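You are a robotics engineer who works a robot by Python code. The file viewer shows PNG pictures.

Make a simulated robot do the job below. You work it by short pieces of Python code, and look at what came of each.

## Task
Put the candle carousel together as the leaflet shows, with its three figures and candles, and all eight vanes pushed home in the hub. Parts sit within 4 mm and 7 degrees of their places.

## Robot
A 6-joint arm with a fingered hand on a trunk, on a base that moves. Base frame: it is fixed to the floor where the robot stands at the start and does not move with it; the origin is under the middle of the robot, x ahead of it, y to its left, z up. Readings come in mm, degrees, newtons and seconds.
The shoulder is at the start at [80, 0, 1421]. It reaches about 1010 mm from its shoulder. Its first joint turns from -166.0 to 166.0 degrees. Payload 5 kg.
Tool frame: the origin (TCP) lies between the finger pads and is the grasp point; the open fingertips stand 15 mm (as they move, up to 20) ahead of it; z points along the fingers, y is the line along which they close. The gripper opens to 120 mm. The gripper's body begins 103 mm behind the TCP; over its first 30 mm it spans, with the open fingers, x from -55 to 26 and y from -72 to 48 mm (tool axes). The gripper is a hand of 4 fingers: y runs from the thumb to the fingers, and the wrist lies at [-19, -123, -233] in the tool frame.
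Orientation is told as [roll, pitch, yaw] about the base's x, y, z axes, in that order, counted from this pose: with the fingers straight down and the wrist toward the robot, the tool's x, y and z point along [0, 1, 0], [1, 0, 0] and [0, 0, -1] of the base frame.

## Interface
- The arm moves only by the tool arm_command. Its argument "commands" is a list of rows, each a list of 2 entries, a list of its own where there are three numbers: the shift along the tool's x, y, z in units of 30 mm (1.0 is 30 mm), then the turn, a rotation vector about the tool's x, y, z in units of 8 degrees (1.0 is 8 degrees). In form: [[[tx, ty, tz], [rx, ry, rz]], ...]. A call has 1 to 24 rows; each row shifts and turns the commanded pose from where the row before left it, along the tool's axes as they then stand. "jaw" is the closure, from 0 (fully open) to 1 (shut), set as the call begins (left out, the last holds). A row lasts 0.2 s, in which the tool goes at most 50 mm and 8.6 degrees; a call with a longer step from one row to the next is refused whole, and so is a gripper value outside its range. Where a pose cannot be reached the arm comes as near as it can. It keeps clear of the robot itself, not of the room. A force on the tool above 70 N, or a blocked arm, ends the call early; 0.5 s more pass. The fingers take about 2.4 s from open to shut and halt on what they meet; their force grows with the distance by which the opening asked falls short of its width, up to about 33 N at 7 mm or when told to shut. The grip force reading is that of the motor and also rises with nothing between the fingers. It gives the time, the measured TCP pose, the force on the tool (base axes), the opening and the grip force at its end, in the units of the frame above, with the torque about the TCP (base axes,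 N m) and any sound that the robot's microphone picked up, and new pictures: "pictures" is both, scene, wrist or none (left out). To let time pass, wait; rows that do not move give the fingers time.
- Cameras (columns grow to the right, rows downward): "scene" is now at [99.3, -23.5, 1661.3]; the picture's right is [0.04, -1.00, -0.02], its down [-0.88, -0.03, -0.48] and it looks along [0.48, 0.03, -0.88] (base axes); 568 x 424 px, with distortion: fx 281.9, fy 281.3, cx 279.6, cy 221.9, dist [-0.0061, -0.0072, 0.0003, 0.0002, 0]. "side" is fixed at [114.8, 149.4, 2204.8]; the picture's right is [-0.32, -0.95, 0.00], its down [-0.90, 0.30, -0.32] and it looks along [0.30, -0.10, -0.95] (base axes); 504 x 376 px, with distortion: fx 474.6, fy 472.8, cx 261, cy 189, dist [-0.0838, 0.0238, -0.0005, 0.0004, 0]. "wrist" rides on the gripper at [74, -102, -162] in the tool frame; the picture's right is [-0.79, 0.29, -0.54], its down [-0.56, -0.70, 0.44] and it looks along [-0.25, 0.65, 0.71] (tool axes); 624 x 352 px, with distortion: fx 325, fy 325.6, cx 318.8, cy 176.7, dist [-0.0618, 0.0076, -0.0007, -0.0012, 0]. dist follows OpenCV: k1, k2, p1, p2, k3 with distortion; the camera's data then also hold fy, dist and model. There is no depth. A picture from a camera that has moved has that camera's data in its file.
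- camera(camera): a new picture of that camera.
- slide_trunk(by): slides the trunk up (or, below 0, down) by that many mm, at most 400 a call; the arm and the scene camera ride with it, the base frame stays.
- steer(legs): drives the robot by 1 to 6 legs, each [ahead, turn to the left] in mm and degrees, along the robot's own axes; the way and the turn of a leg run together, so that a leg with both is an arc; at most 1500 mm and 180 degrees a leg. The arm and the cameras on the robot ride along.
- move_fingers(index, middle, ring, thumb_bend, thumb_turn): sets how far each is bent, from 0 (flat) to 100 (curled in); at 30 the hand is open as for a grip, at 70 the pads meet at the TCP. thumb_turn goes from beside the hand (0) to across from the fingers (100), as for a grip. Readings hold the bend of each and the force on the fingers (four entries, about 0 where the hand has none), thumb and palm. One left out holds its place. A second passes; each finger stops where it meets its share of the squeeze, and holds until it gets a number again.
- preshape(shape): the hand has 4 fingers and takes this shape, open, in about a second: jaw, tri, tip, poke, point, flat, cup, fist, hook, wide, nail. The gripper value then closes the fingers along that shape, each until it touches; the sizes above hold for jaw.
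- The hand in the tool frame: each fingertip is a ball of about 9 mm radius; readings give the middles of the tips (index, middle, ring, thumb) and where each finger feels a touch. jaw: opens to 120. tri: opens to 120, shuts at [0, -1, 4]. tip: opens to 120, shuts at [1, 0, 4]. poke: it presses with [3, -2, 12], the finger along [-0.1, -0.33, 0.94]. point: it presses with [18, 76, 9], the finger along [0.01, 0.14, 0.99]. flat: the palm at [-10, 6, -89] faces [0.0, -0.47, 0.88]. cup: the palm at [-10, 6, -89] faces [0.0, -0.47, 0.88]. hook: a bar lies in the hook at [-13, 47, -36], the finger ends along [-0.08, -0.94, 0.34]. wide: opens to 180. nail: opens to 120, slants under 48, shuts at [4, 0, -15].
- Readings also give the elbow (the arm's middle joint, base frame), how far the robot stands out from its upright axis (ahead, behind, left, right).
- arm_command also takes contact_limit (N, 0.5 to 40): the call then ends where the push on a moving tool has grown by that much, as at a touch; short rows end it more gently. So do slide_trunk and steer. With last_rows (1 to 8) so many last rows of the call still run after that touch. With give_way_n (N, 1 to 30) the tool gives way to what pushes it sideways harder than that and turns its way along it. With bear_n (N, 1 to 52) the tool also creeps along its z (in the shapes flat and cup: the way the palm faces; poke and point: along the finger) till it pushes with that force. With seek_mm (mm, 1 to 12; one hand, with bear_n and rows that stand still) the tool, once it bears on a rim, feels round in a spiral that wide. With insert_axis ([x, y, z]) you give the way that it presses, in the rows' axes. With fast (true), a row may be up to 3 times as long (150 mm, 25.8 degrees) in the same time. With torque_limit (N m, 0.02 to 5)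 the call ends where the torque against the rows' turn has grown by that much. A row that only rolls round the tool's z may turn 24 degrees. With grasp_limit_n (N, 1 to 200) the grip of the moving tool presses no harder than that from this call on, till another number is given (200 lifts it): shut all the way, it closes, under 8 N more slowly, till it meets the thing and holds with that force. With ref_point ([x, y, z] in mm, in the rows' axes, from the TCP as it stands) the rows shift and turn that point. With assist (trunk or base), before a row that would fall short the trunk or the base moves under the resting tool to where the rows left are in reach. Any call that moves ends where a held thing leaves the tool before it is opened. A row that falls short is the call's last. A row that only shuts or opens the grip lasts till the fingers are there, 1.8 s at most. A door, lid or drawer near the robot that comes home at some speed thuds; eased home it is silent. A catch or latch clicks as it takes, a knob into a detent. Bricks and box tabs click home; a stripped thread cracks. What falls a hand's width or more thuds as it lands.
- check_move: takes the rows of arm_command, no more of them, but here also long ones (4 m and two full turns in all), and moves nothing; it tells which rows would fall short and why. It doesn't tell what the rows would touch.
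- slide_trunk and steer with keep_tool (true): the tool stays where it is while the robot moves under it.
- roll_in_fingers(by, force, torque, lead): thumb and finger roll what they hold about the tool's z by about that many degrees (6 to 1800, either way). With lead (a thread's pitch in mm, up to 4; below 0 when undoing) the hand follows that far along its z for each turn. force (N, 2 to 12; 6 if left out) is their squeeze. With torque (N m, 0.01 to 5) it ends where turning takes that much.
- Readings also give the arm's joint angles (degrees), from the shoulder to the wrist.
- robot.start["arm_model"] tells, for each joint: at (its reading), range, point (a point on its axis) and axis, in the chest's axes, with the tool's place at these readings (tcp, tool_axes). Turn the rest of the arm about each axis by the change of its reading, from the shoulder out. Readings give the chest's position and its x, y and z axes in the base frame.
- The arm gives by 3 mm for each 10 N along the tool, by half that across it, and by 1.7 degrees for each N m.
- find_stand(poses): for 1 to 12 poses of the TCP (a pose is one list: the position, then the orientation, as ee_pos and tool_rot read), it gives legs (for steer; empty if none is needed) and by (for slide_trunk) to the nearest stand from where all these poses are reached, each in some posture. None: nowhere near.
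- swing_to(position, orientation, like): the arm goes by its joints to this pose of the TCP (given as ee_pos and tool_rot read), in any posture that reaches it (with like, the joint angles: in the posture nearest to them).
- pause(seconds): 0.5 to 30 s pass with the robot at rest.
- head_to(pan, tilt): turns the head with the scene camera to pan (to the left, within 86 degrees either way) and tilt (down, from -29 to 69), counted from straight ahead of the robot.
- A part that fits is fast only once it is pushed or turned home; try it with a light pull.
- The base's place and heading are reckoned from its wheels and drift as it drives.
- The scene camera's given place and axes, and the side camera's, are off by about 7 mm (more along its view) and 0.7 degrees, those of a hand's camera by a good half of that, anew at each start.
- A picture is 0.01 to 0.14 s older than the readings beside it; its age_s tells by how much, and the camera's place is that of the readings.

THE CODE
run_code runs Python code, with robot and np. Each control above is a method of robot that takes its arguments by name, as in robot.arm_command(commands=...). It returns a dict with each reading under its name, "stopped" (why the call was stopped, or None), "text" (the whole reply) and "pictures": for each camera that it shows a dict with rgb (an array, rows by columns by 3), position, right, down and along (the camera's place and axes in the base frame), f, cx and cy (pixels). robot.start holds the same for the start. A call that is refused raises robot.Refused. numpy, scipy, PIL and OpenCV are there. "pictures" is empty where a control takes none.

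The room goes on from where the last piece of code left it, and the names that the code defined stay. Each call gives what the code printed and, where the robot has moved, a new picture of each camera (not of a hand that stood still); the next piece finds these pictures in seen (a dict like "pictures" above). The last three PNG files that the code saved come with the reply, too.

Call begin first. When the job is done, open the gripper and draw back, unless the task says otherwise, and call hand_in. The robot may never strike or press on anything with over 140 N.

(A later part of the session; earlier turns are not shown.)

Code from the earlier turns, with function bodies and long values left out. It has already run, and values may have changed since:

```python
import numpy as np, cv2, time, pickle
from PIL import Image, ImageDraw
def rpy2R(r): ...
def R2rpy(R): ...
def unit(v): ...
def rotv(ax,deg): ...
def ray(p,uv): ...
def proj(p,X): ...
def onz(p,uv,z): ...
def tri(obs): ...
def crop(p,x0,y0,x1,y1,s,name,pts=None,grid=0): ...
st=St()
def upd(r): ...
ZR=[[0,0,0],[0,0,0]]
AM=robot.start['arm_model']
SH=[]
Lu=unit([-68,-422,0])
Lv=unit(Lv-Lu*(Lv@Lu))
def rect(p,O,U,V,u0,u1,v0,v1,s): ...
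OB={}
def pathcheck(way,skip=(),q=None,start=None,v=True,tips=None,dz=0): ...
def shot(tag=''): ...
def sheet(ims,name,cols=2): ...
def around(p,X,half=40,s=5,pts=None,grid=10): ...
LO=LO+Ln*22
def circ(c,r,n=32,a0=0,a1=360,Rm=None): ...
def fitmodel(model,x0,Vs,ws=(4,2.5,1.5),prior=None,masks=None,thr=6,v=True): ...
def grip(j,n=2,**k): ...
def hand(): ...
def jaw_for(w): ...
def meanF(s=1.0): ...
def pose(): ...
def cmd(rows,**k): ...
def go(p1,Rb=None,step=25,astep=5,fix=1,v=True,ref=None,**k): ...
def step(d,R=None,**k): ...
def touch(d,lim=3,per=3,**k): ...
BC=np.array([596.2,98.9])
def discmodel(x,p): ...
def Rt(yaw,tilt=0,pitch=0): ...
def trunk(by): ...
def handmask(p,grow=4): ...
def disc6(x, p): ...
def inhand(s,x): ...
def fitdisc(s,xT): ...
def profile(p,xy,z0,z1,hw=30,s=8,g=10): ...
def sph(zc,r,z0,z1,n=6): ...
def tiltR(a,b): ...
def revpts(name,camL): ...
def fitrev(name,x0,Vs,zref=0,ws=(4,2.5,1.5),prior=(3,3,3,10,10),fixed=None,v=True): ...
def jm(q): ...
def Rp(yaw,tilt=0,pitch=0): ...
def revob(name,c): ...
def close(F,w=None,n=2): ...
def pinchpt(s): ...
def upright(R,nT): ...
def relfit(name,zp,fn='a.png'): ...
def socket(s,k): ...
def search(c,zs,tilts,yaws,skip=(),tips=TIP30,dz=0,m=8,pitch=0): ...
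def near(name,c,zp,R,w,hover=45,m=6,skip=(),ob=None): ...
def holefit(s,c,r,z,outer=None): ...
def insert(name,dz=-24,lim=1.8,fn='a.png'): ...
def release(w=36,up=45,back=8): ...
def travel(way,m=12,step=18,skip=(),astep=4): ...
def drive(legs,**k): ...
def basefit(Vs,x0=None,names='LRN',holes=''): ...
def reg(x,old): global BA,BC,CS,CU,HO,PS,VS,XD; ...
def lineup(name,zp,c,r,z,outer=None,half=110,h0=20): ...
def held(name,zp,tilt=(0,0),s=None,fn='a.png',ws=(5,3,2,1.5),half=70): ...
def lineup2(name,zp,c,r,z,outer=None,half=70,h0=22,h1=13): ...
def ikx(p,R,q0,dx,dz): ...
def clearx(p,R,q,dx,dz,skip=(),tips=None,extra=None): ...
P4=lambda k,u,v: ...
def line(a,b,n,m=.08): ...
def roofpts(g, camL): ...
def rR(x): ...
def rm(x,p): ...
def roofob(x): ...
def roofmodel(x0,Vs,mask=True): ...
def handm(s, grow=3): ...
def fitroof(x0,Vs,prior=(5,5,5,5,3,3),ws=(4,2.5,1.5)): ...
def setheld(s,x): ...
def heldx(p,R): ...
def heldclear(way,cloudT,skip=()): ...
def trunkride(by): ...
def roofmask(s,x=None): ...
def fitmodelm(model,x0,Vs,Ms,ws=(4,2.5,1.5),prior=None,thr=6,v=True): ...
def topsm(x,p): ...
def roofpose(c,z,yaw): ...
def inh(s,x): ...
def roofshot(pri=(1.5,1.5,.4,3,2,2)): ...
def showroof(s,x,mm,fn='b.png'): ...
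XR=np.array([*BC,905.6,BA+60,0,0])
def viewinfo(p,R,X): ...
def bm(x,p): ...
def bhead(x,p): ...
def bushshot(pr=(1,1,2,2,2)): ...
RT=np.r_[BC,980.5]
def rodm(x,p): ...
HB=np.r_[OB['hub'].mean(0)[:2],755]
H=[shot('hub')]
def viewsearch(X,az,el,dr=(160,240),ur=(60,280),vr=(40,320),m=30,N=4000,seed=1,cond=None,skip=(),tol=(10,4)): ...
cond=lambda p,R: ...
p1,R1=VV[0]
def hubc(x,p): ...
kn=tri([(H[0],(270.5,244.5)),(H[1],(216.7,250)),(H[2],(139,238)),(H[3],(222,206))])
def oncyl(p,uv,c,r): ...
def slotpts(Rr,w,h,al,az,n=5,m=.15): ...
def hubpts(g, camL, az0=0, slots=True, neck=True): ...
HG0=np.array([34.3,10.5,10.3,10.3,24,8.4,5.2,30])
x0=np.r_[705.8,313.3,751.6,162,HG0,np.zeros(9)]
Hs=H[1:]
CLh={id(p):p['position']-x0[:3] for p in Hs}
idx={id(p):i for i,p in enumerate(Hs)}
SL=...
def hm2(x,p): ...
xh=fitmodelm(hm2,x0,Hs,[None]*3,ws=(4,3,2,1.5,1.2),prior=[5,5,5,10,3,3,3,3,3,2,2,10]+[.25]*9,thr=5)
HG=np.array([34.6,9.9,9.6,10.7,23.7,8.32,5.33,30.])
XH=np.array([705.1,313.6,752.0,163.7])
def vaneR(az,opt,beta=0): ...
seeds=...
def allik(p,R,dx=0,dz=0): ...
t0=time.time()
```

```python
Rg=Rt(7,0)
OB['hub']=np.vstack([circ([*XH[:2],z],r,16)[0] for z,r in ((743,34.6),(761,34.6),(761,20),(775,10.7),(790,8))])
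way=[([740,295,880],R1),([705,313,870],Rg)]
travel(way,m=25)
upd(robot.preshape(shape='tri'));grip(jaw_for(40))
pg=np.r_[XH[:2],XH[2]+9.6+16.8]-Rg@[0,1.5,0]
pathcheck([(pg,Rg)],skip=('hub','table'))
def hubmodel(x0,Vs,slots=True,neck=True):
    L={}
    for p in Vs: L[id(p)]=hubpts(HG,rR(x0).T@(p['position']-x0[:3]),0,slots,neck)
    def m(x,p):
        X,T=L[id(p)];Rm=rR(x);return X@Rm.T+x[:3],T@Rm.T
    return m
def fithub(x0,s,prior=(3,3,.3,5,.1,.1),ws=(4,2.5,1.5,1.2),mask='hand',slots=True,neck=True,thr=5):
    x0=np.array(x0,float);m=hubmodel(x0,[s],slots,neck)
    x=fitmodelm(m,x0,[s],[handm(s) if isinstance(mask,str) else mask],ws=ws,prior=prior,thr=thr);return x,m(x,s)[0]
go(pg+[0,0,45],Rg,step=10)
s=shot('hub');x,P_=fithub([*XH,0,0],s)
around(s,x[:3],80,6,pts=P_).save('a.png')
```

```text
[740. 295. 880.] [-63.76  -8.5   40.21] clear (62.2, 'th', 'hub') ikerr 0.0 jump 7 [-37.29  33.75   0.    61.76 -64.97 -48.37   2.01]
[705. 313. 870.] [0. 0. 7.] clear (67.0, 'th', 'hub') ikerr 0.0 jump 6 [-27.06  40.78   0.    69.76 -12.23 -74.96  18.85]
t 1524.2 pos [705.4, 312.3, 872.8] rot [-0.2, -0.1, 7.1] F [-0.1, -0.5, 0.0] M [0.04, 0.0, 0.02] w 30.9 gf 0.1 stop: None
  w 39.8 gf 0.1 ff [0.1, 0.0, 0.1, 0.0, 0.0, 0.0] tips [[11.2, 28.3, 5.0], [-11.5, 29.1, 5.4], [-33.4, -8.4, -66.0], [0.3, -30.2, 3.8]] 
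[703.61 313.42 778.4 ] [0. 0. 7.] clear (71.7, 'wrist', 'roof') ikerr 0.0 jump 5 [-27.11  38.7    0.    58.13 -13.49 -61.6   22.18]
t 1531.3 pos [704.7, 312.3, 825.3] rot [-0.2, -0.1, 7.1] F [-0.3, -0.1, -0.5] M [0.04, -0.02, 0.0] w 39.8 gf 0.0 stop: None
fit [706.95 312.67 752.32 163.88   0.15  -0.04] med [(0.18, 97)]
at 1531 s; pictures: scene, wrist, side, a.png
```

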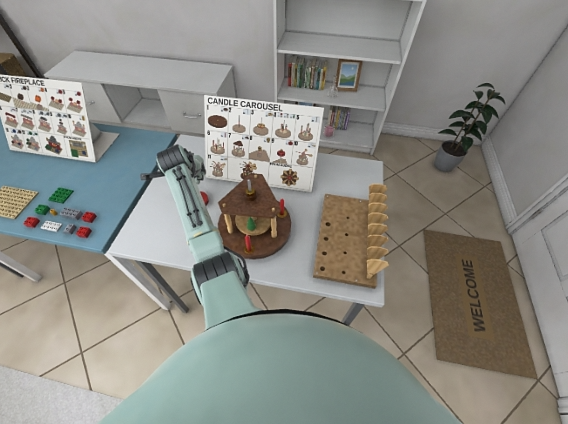

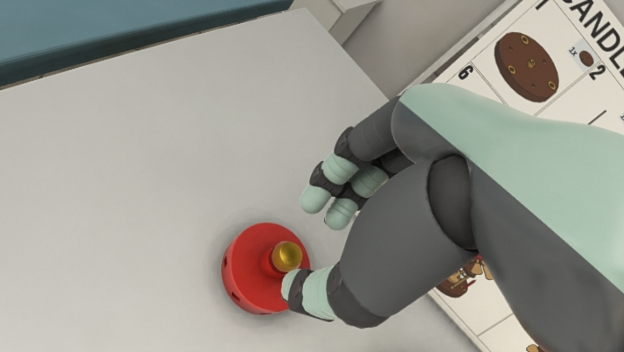

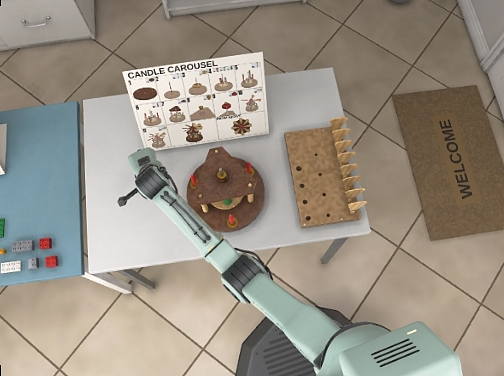

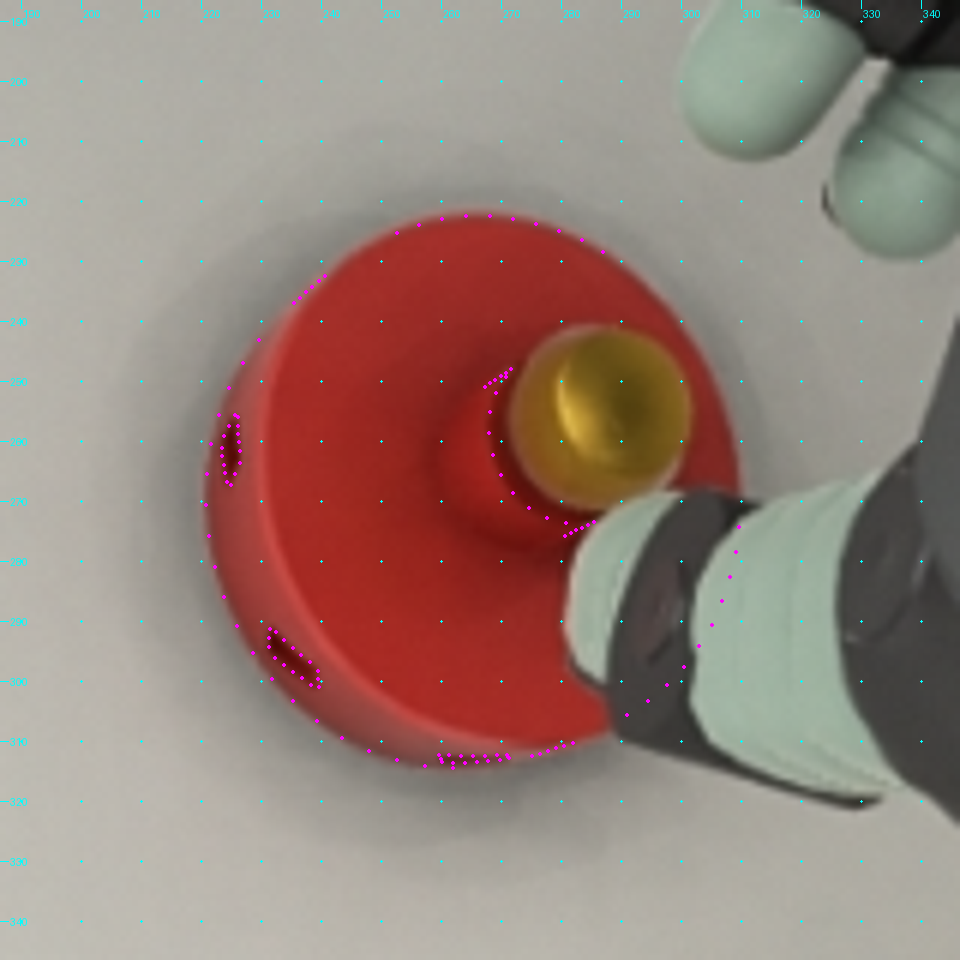

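```python
XH[:2]=(XH[:2]+2*x[:2])/3
grip(jaw_for(84))
Rg=Rt(6.3,0)
pg=np.r_[XH[:2],758.7]-Rg@[0,0.2,0]
pathcheck([(pg,Rg)],skip=('hub','table'))
go(pg+[0,0,6],Rg,step=8)
touch([0,0,-6],lim=2,per=1);hand()
s=shot('hub');x,P_=fithub([*XH,0,0],s);e=s['tR'].T@(x[:3]-s['tp']);print(e)
around(s,x[:3],90,5,pts=P_).save('a.png')
```

```text
w 84.4 gf 0.1 ff [0.0, 0.1, 0.1, 0.0, 0.0, 0.0] tips [[10.7, 51.1, 5.0], [-11.2, 51.4, 4.8], [-33.4, -8.4, -66.0], [0.6, -53.0, 3.2]] 
[706.14 312.96 758.7 ] [0.  0.  6.3] clear (51.7, 'f1', 'leaf') ikerr 0.0 jump 6 [-27.1   39.32   0.    53.69 -14.47 -58.06  24.02]
t 1538.0 pos [706.5, 312.4, 765.4] rot [-0.2, 0.0, 6.6] F [-0.1, 0.6, 0.6] M [-0.01, 0.03, 0.0] w 84.4 gf 0.0 stop: None
t 1539.6 pos [705.2, 312.9, 758.5] rot [-0.2, 0.1, 6.6] F [0.5, 0.4, 0.4] M [-0.01, -0.02, -0.02] w 84.4 gf 0.2 stop: None
   moved [-1.16  0.13 -6.33] meanF [ 0.12 -0.02  0.07]
  w 84.4 gf 0.0 ff [0.0, 0.0, 0.0, 0.0, 0.1, 0.0] tips [[10.7, 51.1, 5.0], [-11.2, 51.4, 4.8], [-33.4, -8.4, -66.0], [0.6, -53.0, 3.2]] 
fit [705.43 313.41 752.2  163.61  -0.    -0.06] med [(0.1, 76)]
[-0.22 -0.03  6.14]
at 1541 s; pictures: scene, wrist, side, a.png
```

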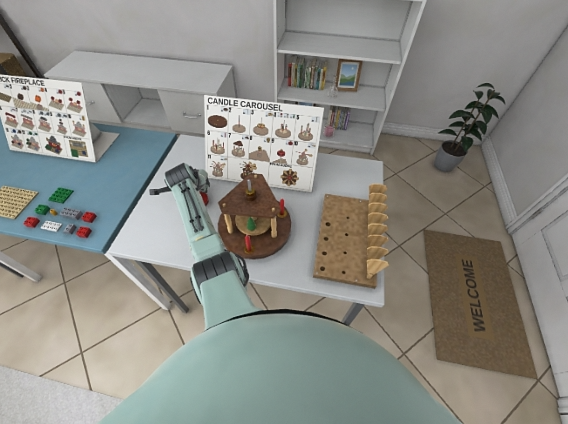

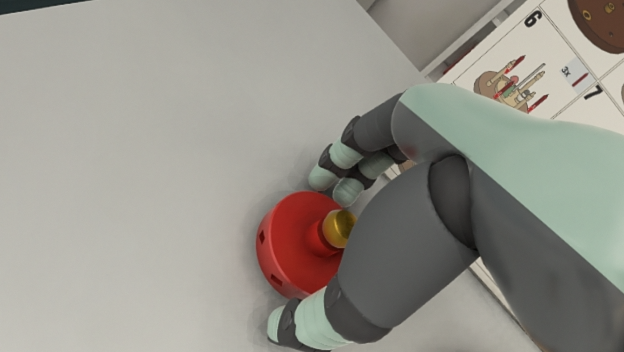

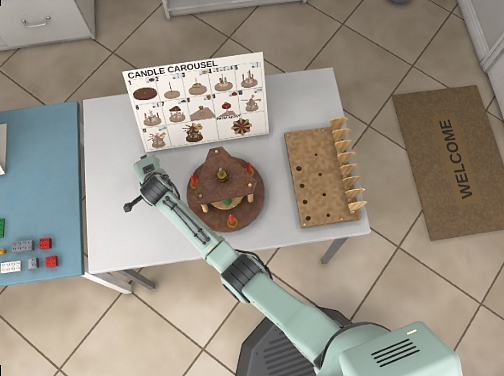

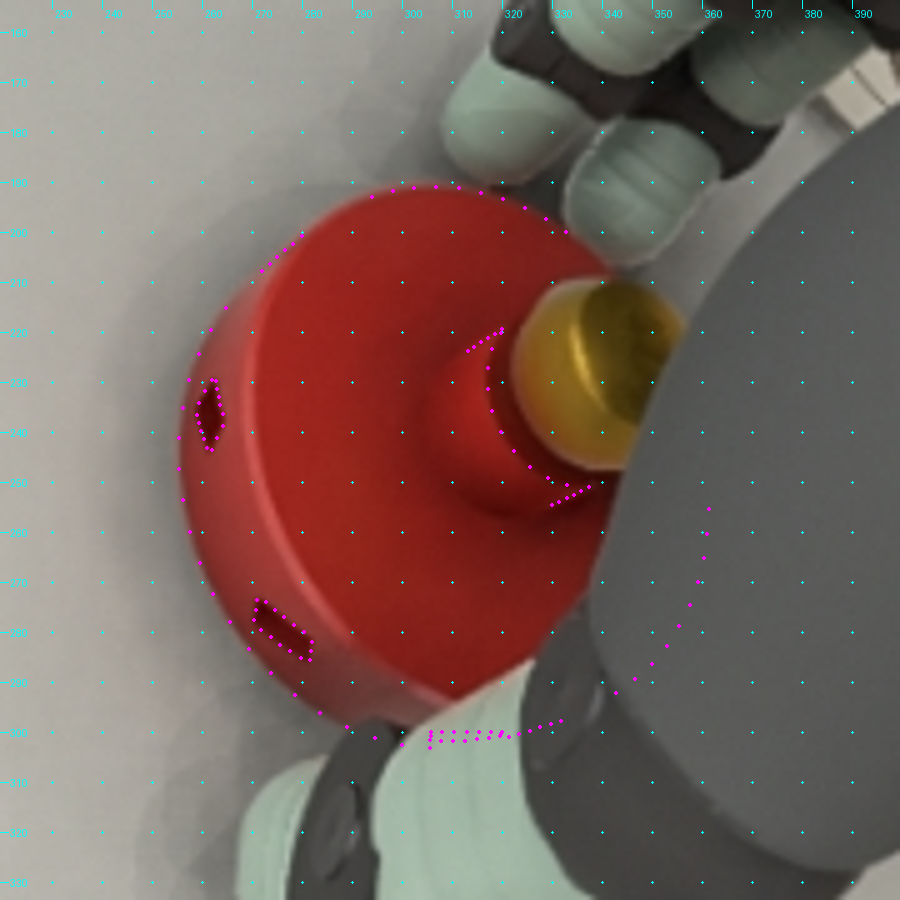

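```python
close(10,w=74)
OB.pop('hub')
s=shot('hub');x,P_=fithub(x,s,prior=(3,3,.2,5,.3,.3));print(s['tR'].T@(x[:3]-s['tp']));setheld(s,x)
step([0,0,60]);hand();print(meanF())
def hubshot(pri=(1,1,.2,3,1.5,1.5)):
    s=shot('hub');x,P_=fithub(heldx(s['tp'],s['tR']),s,prior=pri,ws=(3,2,1.2));print('inhand',inh(s,x));return s,x,P_
s,x,P_=hubshot()
around(s,x[:3],90,5,pts=P_).save('a.png')
```

```text
w 73.9 gf 0.0 ff [0.0, 0.0, 0.1, 0.0, 0.0, 0.1] tips [[10.6, 46.4, 4.6], [-10.9, 45.7, 5.6], [-33.2, -7.9, -64.6], [0.2, -46.6, 4.3]] 
  w 62.2 gf 10.0 ff [4.8, 5.7, 0.0, 0.0, 10.1, 0.0] tips [[10.7, 38.8, 4.9], [-11.2, 40.3, 4.5], [-32.7, -8.0, -73.0], [1.2, -43.2, 3.8]] [[8.9, 32.7, 4.7], [-10.3, 33.0, 5.1], None, [0.2, -34.9, 3.8]]
  w 61.7 gf 10.2 ff [4.5, 5.9, 0.1, 0.1, 10.1, 0.0] tips [[10.7, 38.8, 4.9], [-11.2, 40.3, 4.5], [-33.0, -4.2, -77.7], [0.3, -42.3, 3.5]] [[8.4, 32.9, 5.5], [-9.9, 33.0, 6.5], None, [-0.4, -35.3, 3.7]]
fit [703.35 313.19 752.26 162.5    0.05   0.08] med [(0.14, 67)]
[-0.25 -2.18  6.28]
t 1549.7 pos [705.9, 312.6, 818.1] rot [-0.2, 0.0, 6.6] F [0.5, -0.1, 0.6] M [-0.02, 0.0, 0.02] w 61.8 gf 10.2 stop: None
  w 61.8 gf 10.2 ff [3.8, 6.2, 0.0, 0.0, 10.0, 0.1] tips [[10.7, 38.8, 4.9], [-11.2, 40.3, 4.5], [-33.0, -4.2, -77.7], [0.3, -42.3, 3.5]] [[8.6, 32.7, 6.6], [-9.1, 33.1, 5.2], None, [-0.8, -35.5, 3.7]]
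[-0.22  0.11 -0.48]
fit [704.51 310.67 811.07 163.54  -0.26   0.5 ] med [(0.07, 66)]
inhand [-0.64 -2.26  6.19  0.5  -0.22  1.  ]
at 1551 s; pictures: scene, wrist, side, a.png
```

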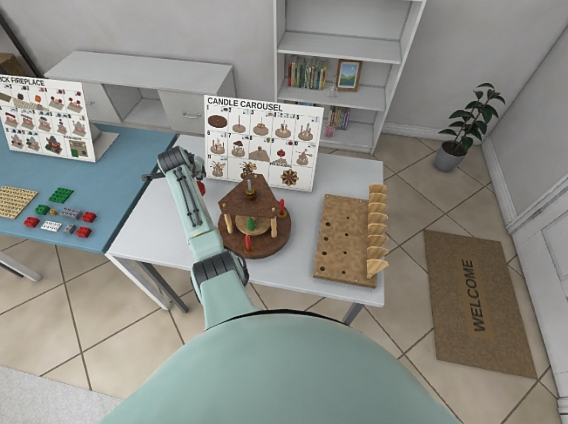

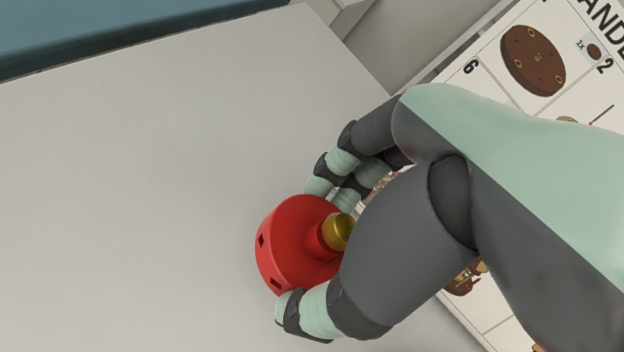

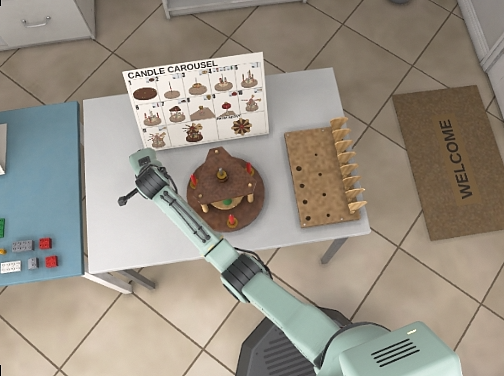

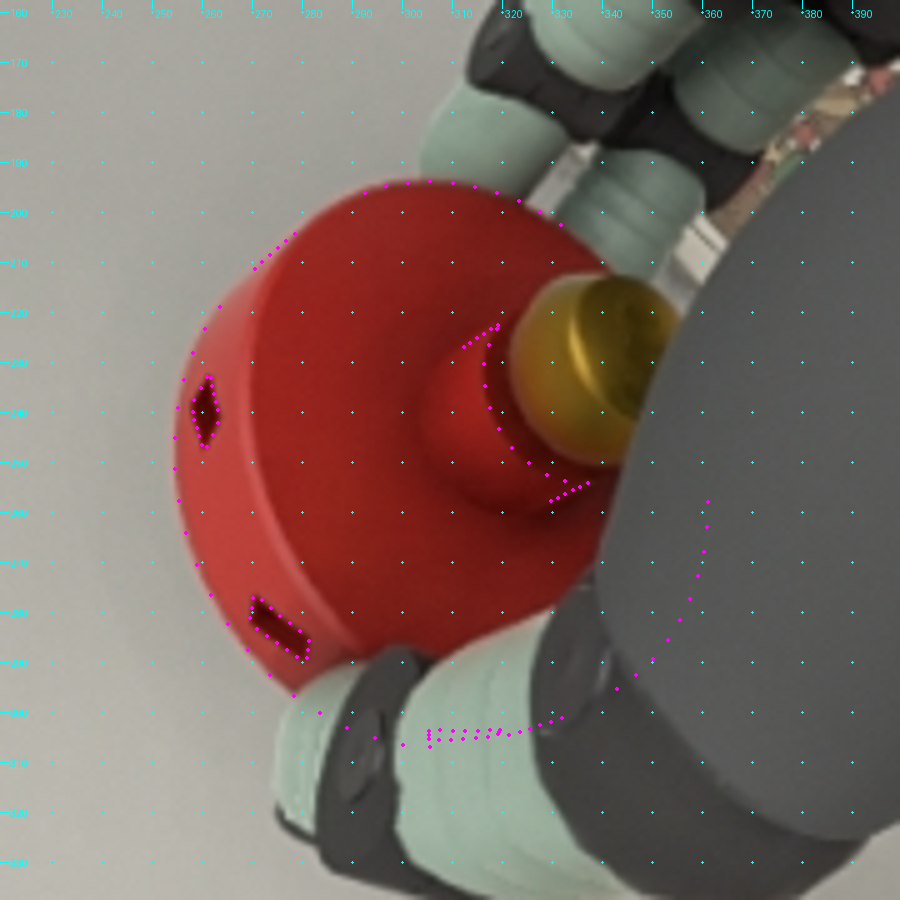

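```python
setheld(s,x)
trunkride(130)
def hubpose(c,z,yaw):
    R=rotv([0,0,1],yaw)@st.hR.T;return np.r_[c[:2],z]-R@st.hp,R
HY=BA-60+180
p,R=hubpose(BC,980.5+10+70,HY);print(p,R2rpy(R))
travel([([670,270,1065],Rt(12,0)),(p,R)],m=25,step=15);go(p,R)
s,x,P_=hubshot()
M=np.ones((352,624),np.uint8)
xr=fitmodelm(rodm,RT,[s],[M],ws=(3,2,1.3),prior=(2,2,.1),thr=5)
xb2=fitmodelm(bhead,[*BC,933.4,0,0],[s],[M],ws=(3,2,1.3),prior=(3,3,.1,.1,.1),thr=4)
xo,mm=fitroof(XR,[s],prior=(3,3,.1,1,.1,.1))
crop(s,100,170,395,352,5,'a.png',grid=10,pts=proj(s,np.vstack([P_,rodm(xr,s)[0],bhead(xb2,s)[0],mm(s)])))
```

```text
t 1555.2 pos [706.1, 311.6, 947.9] rot [-0.2, 0.0, 6.6] F [-0.1, -0.5, -0.1] M [-0.03, -0.02, 0.0] w 61.4 gf 9.6 stop: None
[-53.7, -0.9, 1442.3] [-27.1, 39.2, 0.0, 63.3, -13.2, -67.3, 21.1]
[ 599.12   98.65 1066.71] [ 0.08 -0.52 17.4 ]
[ 670.  270. 1065.] [ 0.  0. 12.] clear (135.1, 'th', 'roof') ikerr 0.0 jump 6 [-23.8   37.01   0.    88.36  -6.94 -88.39   9.07]
[ 599.12   98.65 1066.71] [ 0.08 -0.52 17.4 ] clear (75.7, 'th', 'rod') ikerr 0.0 jump 4 [ -6.03  23.95   0.   112.51   7.32 -98.93  -8.37]
t 1564.1 pos [598.0, 99.9, 1067.5] rot [0.3, -0.5, 17.0] F [0.5, 0.4, -0.6] M [0.0, -0.02, -0.03] w 61.7 gf 10.3 stop: None
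t 1564.9 pos [598.0, 99.9, 1067.5] rot [0.3, -0.5, 17.0] F [0.6, 0.1, -1.5] M [-0.01, 0.03, -0.05] w 61.4 gf 9.5 stop: None
fit [ 595.33   99.56 1059.76  173.9    -1.46    1.15] med [(0.19, 69)]
inhand [ 0.19 -2.78  6.32  1.76 -0.84 -0.13]
fit [600.05  96.52 980.51] med [(0.22, 30)]
fit [596.35  97.59 933.43  -0.01  -0.06] med [(0.19, 58)]
fit [596.19  97.41 905.69 114.57   0.93  -0.13] med [0.32]
at 1565 s; pictures: scene, wrist, side, a.png
```

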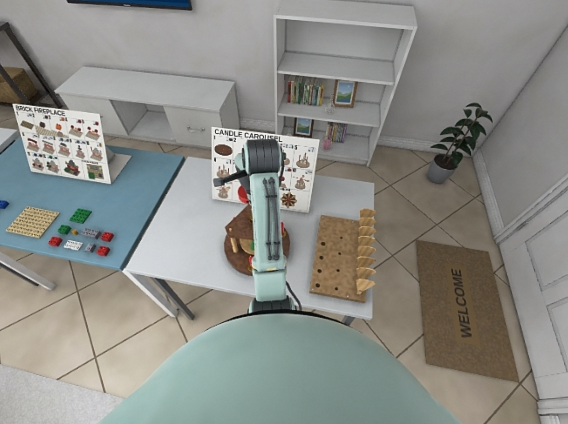

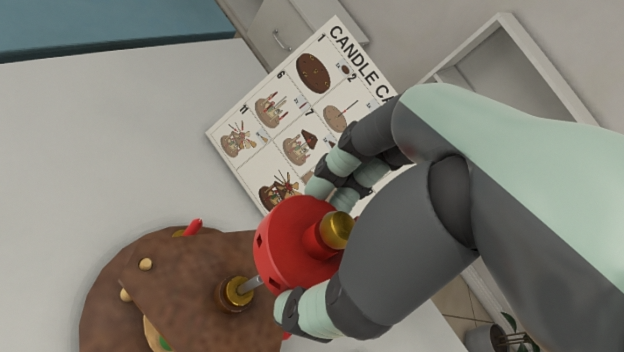

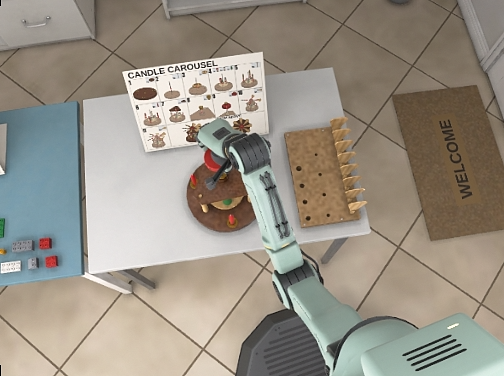

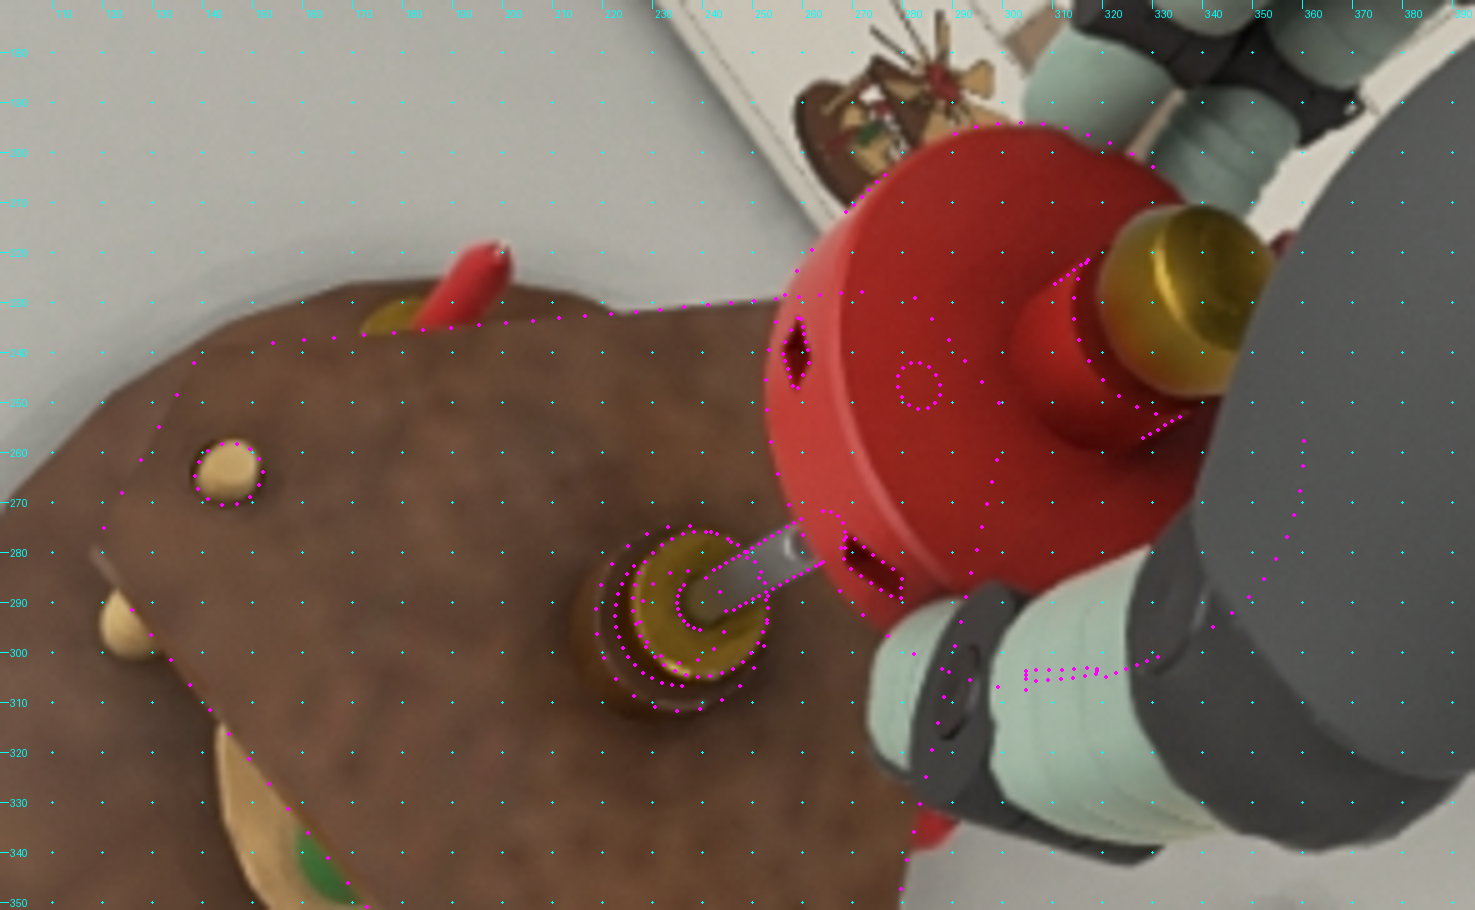

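```python
print(onz(s,(260.3,278.5),980.3))
setheld(s,x)
p,R=hubpose([596.6,97.4],980.5+10+8,HY);go(p,R,step=10,astep=2)
def hubmask(s,x):
    M=handm(s);Q=np.zeros_like(M);X=np.vstack([circ([0,0,z],r,24)[0] for z,r in((-10,34.6),(10,34.6),(39,10))])@rR(x).T+x[:3]
    cv2.fillConvexPoly(Q,cv2.convexHull(np.int32(proj(s,X))),1);return M*(1-cv2.dilate(Q,np.ones((7,7),np.uint8)))
def roofref(s,M,pri=(3,3,.1,.5,.1,.1)):
    m=roofmodel(XR,[s]);x=fitmodelm(m,XR,[s],[M],ws=(3,2,1.3),prior=pri,thr=6);return x,m(x,s)[0]
s,x,P_=hubshot();xo,Q_=roofref(s,hubmask(s,x));print('d',xo[:2]-(x[:3]-rR(x)[:,2]*10)[:2])
crop(s,100,150,395,352,5,'a.png',grid=10,pts=proj(s,np.vstack([P_,Q_])))
```

```text
[595.96  97.85 980.3 ]
t 1569.0 pos [598.3, 98.0, 1003.1] rot [1.5, -1.8, 17.4] F [-0.2, 0.7, -0.5] M [0.03, -0.04, 0.01] w 62.0 gf 9.8 stop: None
fit [596.29  97.67 996.49 173.81   2.21   1.43] med [(0.17, 63)]
inhand [-0.   -2.54  6.43 -1.98 -1.37 -0.44]
fit [596.11  95.88 905.89 114.23   0.4    0.1 ] med [(0.3, 54)]
d [ 0.06 -2.17]
at 1569 s; pictures: scene, wrist, side, a.png
```

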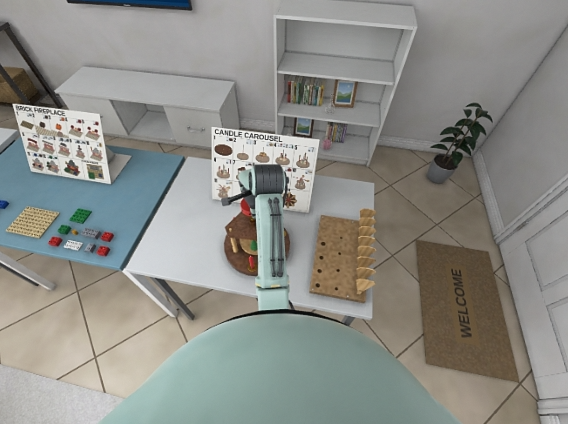

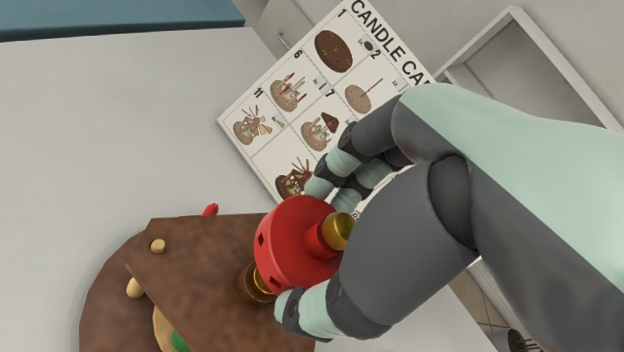

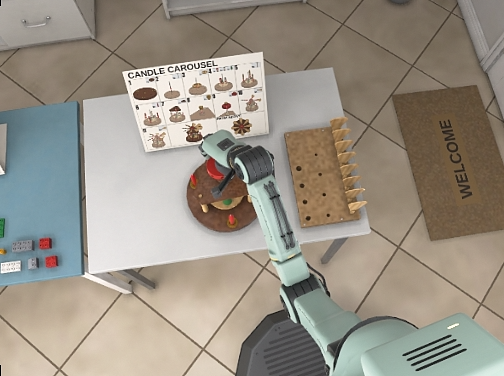

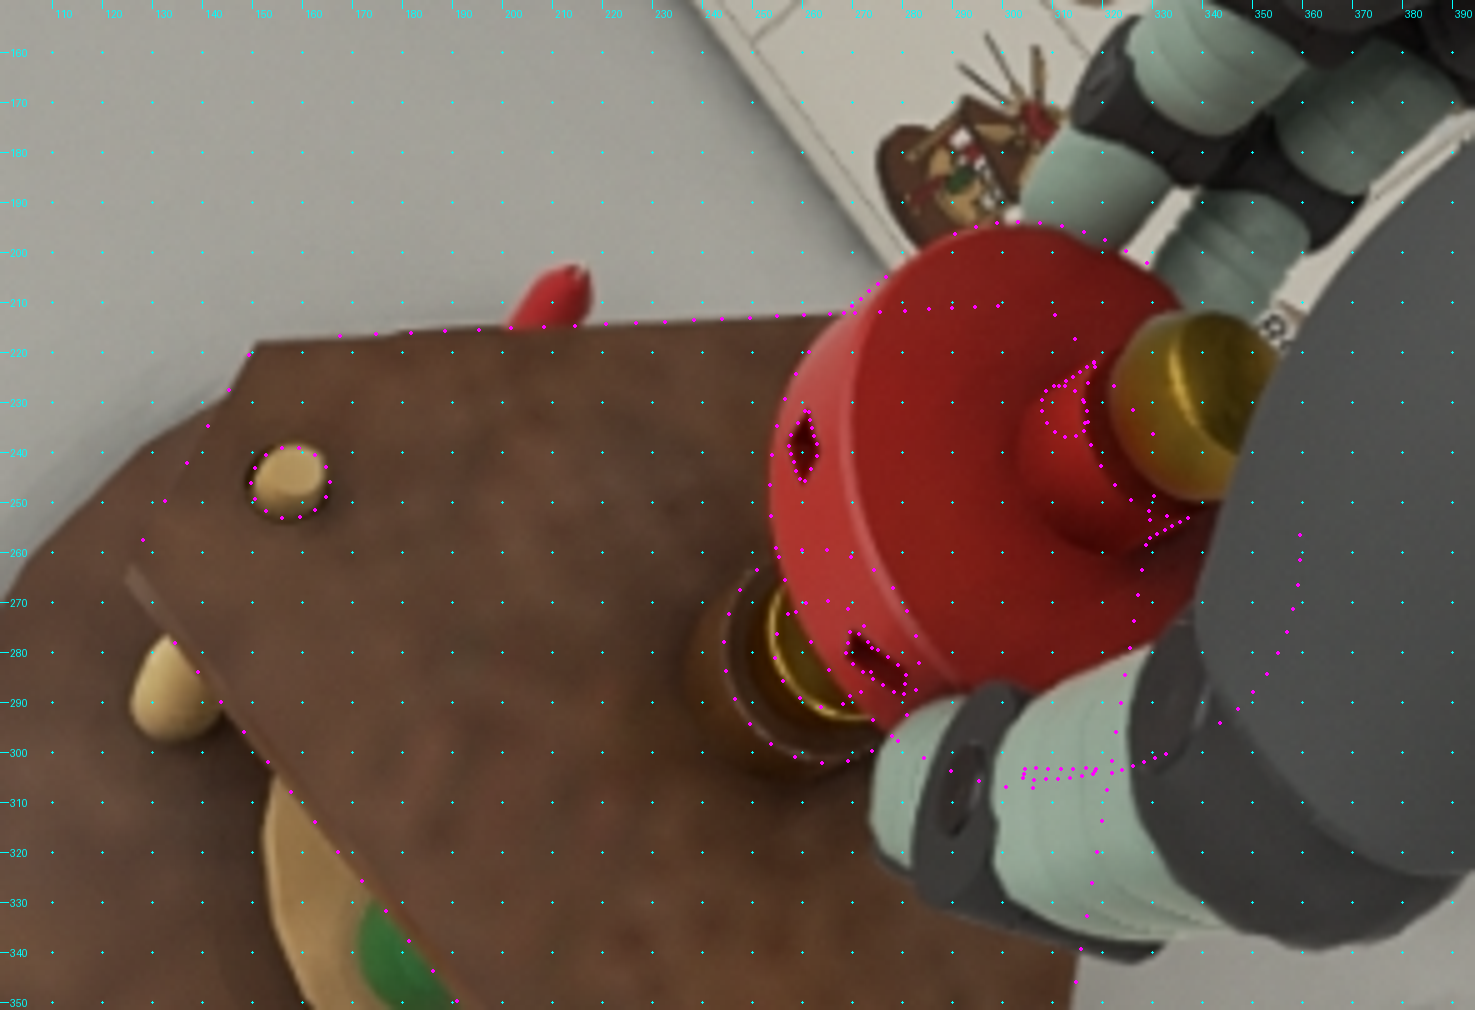

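```python
p,R=pose();Rn=rpy2R([0.2,-1.0,17.6])
go(p+R@st.hp-Rn@st.hp+[0,-1.6,-2],Rn,step=2,astep=1)
s,x,P_=hubshot();xo,Q_=roofref(s,hubmask(s,x));d=xo[:2]-(x[:3]-rR(x)[:,2]*10)[:2];print('d',d)
if np.linalg.norm(d)>.6: step([*(d*.7),0])
stp=touch([0,0,-24],lim=2,per=1);hand()
s,x,P_=hubshot();xo,Q_=roofref(s,hubmask(s,x));print('d',xo[:2]-(x[:3]-rR(x)[:,2]*10)[:2])
crop(s,100,150,395,352,5,'a.png',grid=10,pts=proj(s,np.vstack([P_,Q_])))
```

```text
t 1571.1 pos [599.1, 96.9, 1003.1] rot [0.4, -1.3, 17.5] F [-0.3, -0.7, 0.0] M [-0.03, -0.01, 0.0] w 62.0 gf 9.9 stop: None
fit [597.45  95.77 996.1  173.86   0.98   1.43] med [(0.16, 66)]
inhand [-0.02 -2.5   6.44 -1.98 -1.3  -0.43]
fit [596.87  96.34 905.74 114.22   0.36  -0.01] med [(0.26, 53)]
d [-0.33  0.4 ]
t 1576.4 pos [599.7, 96.7, 978.0] rot [0.4, -1.3, 17.5] F [-0.2, 1.1, -0.2] M [-0.01, -0.03, 0.02] w 61.5 gf 10.4 stop: None
   moved [  0.64   0.13 -24.68] meanF [-0.29  0.21 -0.51]
  w 61.5 gf 10.2 ff [3.7, 5.1, 0.0, 0.1, 9.1, 0.1] tips [[12.1, 39.4, 5.7], [-11.0, 40.5, 4.9], [-33.0, -4.2, -77.7], [-0.2, -41.8, 3.1]] [[11.7, 31.5, 6.0], [-12.5, 33.3, 6.4], None, [0.0, -34.6, 4.4]]
fit [598.02  96.28 971.19 173.81   1.15   1.63] med [(0.16, 69)]
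inhand [ 0.02 -2.54  6.48 -2.1  -1.46 -0.48]
fit [598.16  95.99 905.61 114.11   0.01  -0.02] med [(0.16, 45)]
d [ 0.42 -0.5 ]
at 1577 s; pictures: scene, wrist, side, a.png
```

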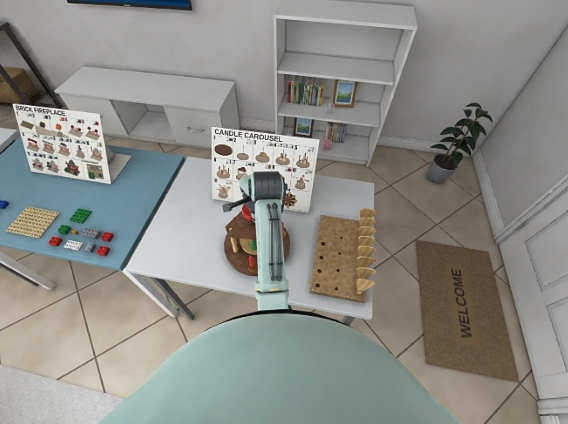

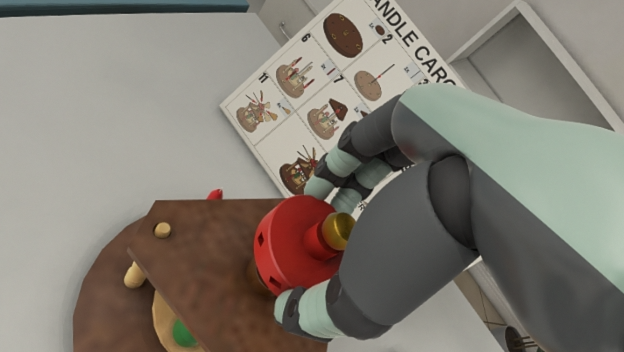

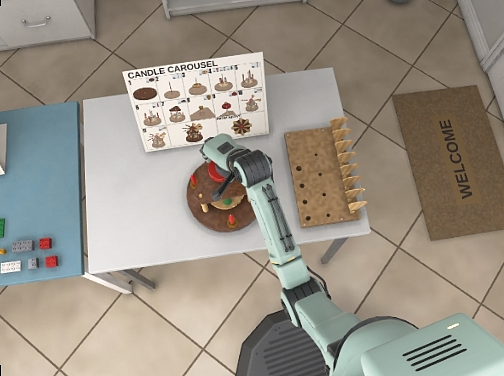

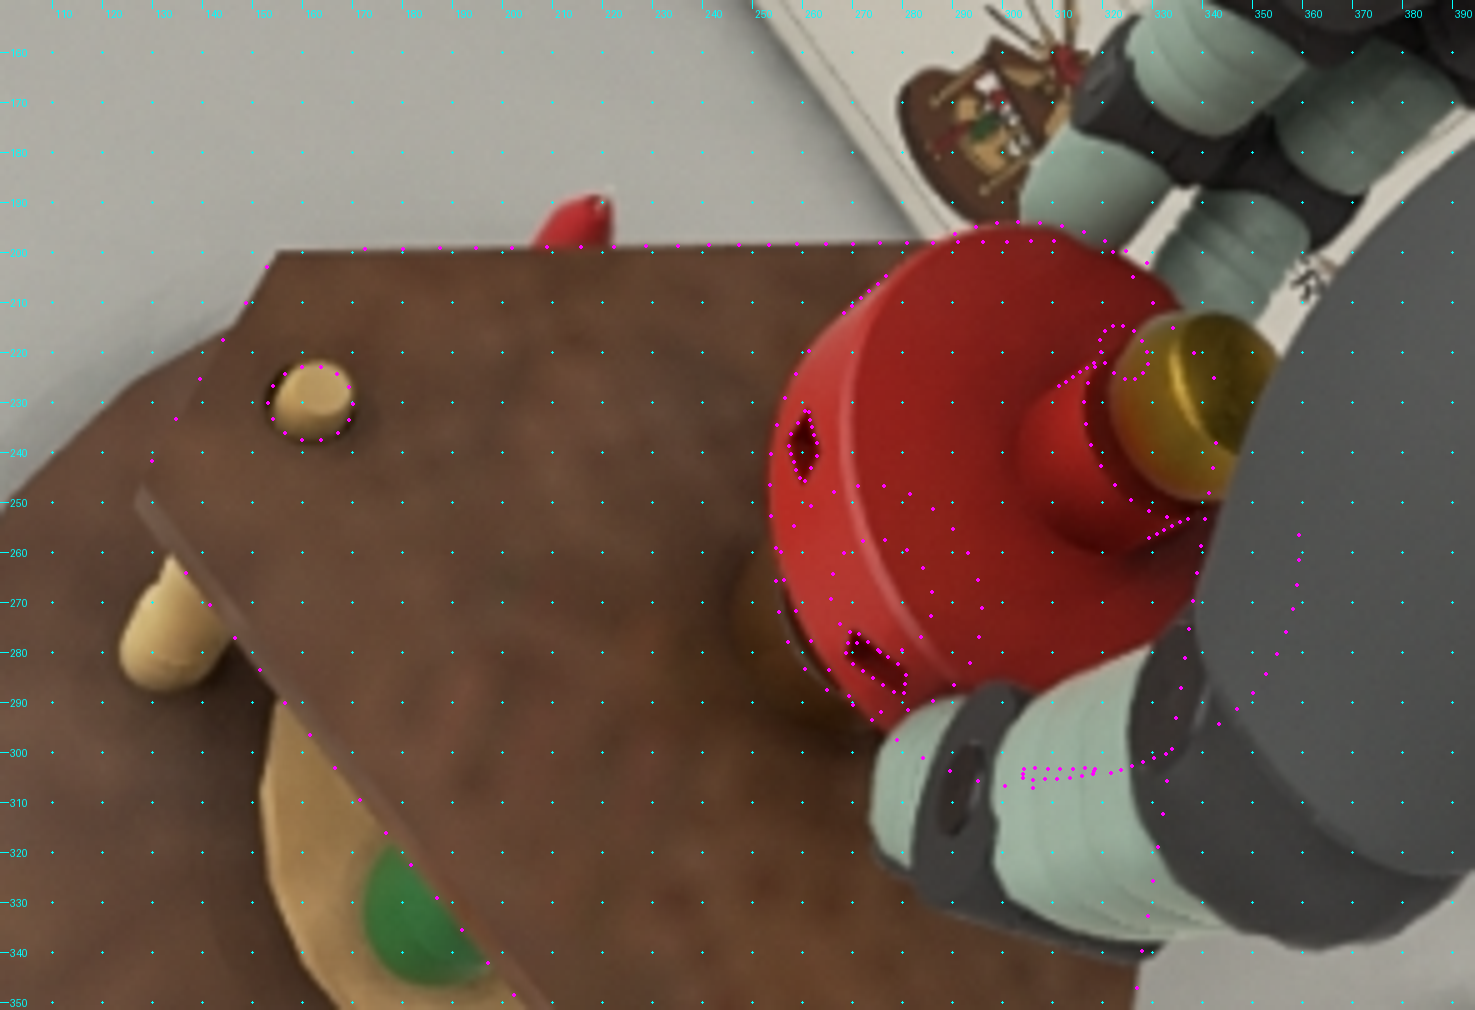

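```python
p,R=pose();Rn=tiltR(-.6,-.9)@R
go(p+R@st.hp-Rn@st.hp,Rn,step=2,astep=1)
stp=touch([0,0,-20],lim=2.5,per=1);hand();print(st.r['text'][-300:])
s,x,P_=hubshot();xo,Q_=roofref(s,hubmask(s,x));print('d',xo[:2]-(x[:3]-rR(x)[:,2]*10)[:2])
```

```text
t 1579.1 pos [598.8, 97.3, 979.8] rot [-0.4, -1.5, 17.5] F [0.9, 0.1, 0.6] M [-0.03, 0.0, -0.02] w 61.5 gf 9.9 stop: None
   >> stopped in row 5: the force on the tool changed by as much as was asked; the commanded pose now lies on the row's line, as far along as the tool got
t 1580.7 pos [599.1, 98.1, 976.8] rot [-0.4, -1.5, 17.5] F [-0.7, -0.6, -1.0] M [0.0, 0.02, 0.0] w 61.5 gf 10.2 stop: stopped in row 5: the force on the tool changed by as much as was asked; the commanded pose now lies on the row's line, as far along as the tool got
   moved [ 0.35  1.33 -2.07] meanF [-0.34 -0.07  0.15]
  w 61.5 gf 9.9 ff [4.4, 4.7, 0.0, 0.0, 9.4, 0.1] tips [[12.1, 39.4, 5.7], [-12.6, 39.9, 4.2], [-33.0, -4.2, -77.7], [0.2, -42.9, 4.4]] [[10.9, 31.9, 5.1], [-12.9, 32.8, 6.4], None, [0.1, -35.0, 4.6]]
63.7, 13.9, 1064.5]
trunk travel left (down, up): [-720.0, 120.0]
robot x, y, heading: [-66.6, -1.1, -0.9]
stands out: [748.0, 296.0, 338.0, 338.0]
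chest position: [-53.0, 0.1, 1442.0]
chest axes: [[0.9999, -0.0097, -0.0097], [0.0097, 1.0, 0.0004], [0.0097, -0.0005, 1.0]]
head pan, tilt: [2.0, 55.0]
fit [597.27  97.07 969.72 174.18   1.35   0.78] med [(0.13, 71)]
inhand [ 0.3  -2.41  6.41 -3.17 -1.14 -0.07]
fit [597.61  96.65 905.63 114.02   0.06  -0.04] med [(0.2, 47)]
d [ 0.47 -0.66]
at 1582 s; pictures: scene, wrist, side
```

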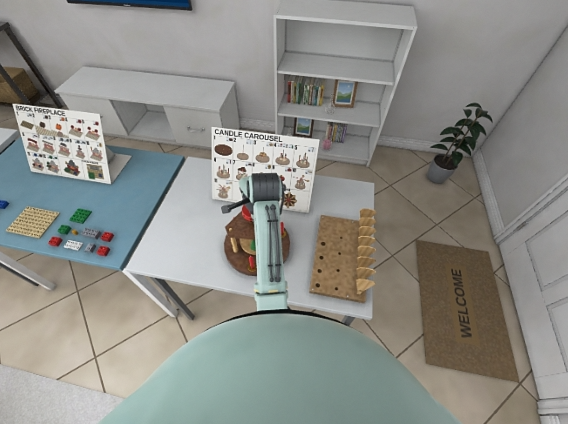

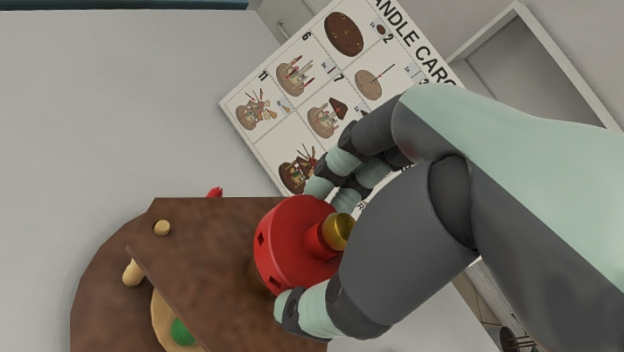

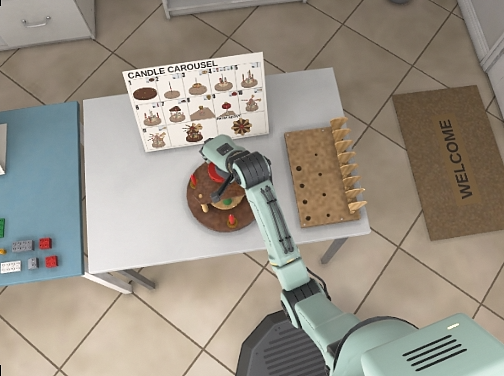

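```python
def sounds(r=None):
    r=r or st.r
    return [l for l in r['text'].split('\n') if 'sound' in l.lower() or 'click' in l.lower() or 'heard' in l.lower()]
print(list(st.r.keys()))
for i in range(6):
    r=cmd([[list(pose()[1].T@[0,0,-.8/30]),[0,0,0]],ZR,ZR,ZR,ZR]);f=np.array(r['mean force']);print(r['ee_pos'],f,sounds(r))
    if f[2]>6: break
s,x,P_=hubshot();hand()
```

```text
['stopped', 'text', 'clock', 'ee_pos', 'tool_rot', 'force', 'mean force', 'moment', 'gripper_width', 'finger_force', 'shape', 'bend', 'finger forces', 'fingertips', 'touch', 'joint angles', 'elbow', 'trunk travel left (down, up)', 'robot x, y, heading', 'stands out', 'chest position', 'chest axes', 'head pan, tilt', 'pictures']
[599.4, 97.6, 976.6] [ 0.12 -0.07  0.64] []
[599.4, 97.6, 976.5] [-0.38  0.18  1.25] []
[600.3, 96.9, 975.1] [-0.06  0.4   2.91] []
[598.3, 97.5, 975.8] [-0.14  0.34  4.47] []
[598.3, 97.5, 975.8] [-0.02  0.1   4.23] []
[598.7, 97.0, 975.5] [-0.5  -0.12  6.1 ] []
fit [597.5   96.16 968.52 174.27   0.54   0.48] med [(0.12, 68)]
inhand [ 0.11 -2.15  6.3  -2.26 -0.98 -0.03]
  w 61.8 gf 9.8 ff [4.8, 5.4, 0.1, 0.0, 9.9, 0.1] tips [[12.1, 39.4, 5.7], [-12.6, 39.9, 4.2], [-33.0, -4.2, -77.7], [0.2, -42.9, 4.4]] [[11.0, 33.2, 6.4], [-11.5, 33.1, 5.8], None, [0.1, -35.2, 3.8]]
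at 1588 s; pictures: scene, wrist, side
```

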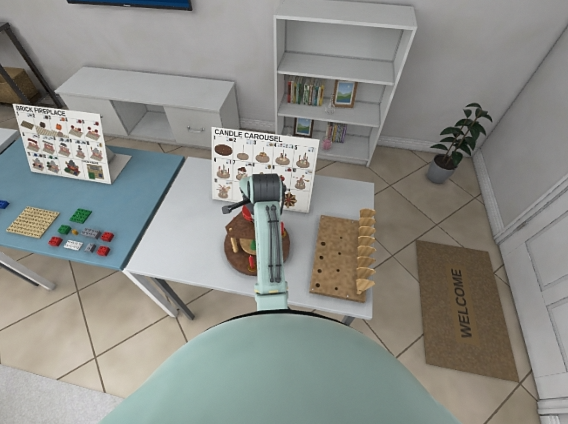

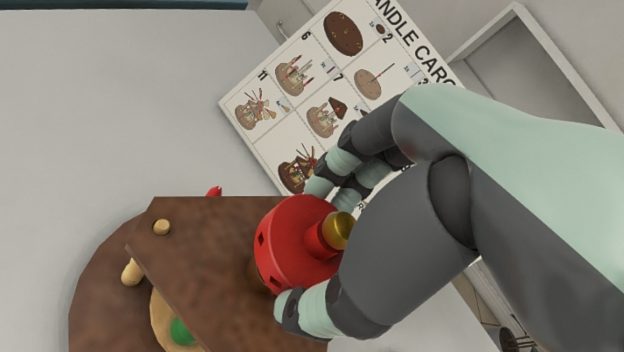

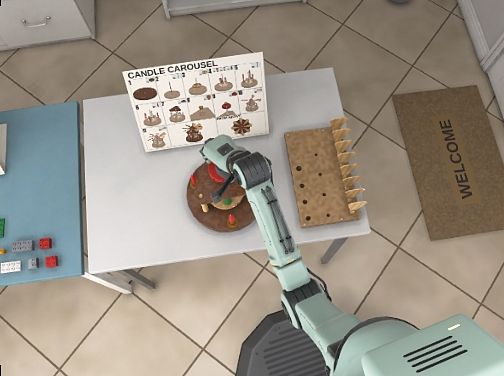

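```python
step([0,0,3.6]);print(meanF())
ims=[]
for i in (5,6,7):
    a=rect(SH[i],LO,Lu,Lv,0,430,0,305,2)
    a=a if isinstance(a,Image.Image) else Image.fromarray(a)
    ims.append(a)
sheet(ims,'a.png',2)
```

```text
t 1589.9 pos [599.8, 95.5, 977.4] rot [-0.5, -1.4, 17.5] F [-0.2, -0.2, 2.4] M [0.01, 0.0, 0.01] w 61.1 gf 9.8 stop: None
[-0.02  0.13  2.85]
at 1591 s; pictures: scene, wrist, side, a.png
```

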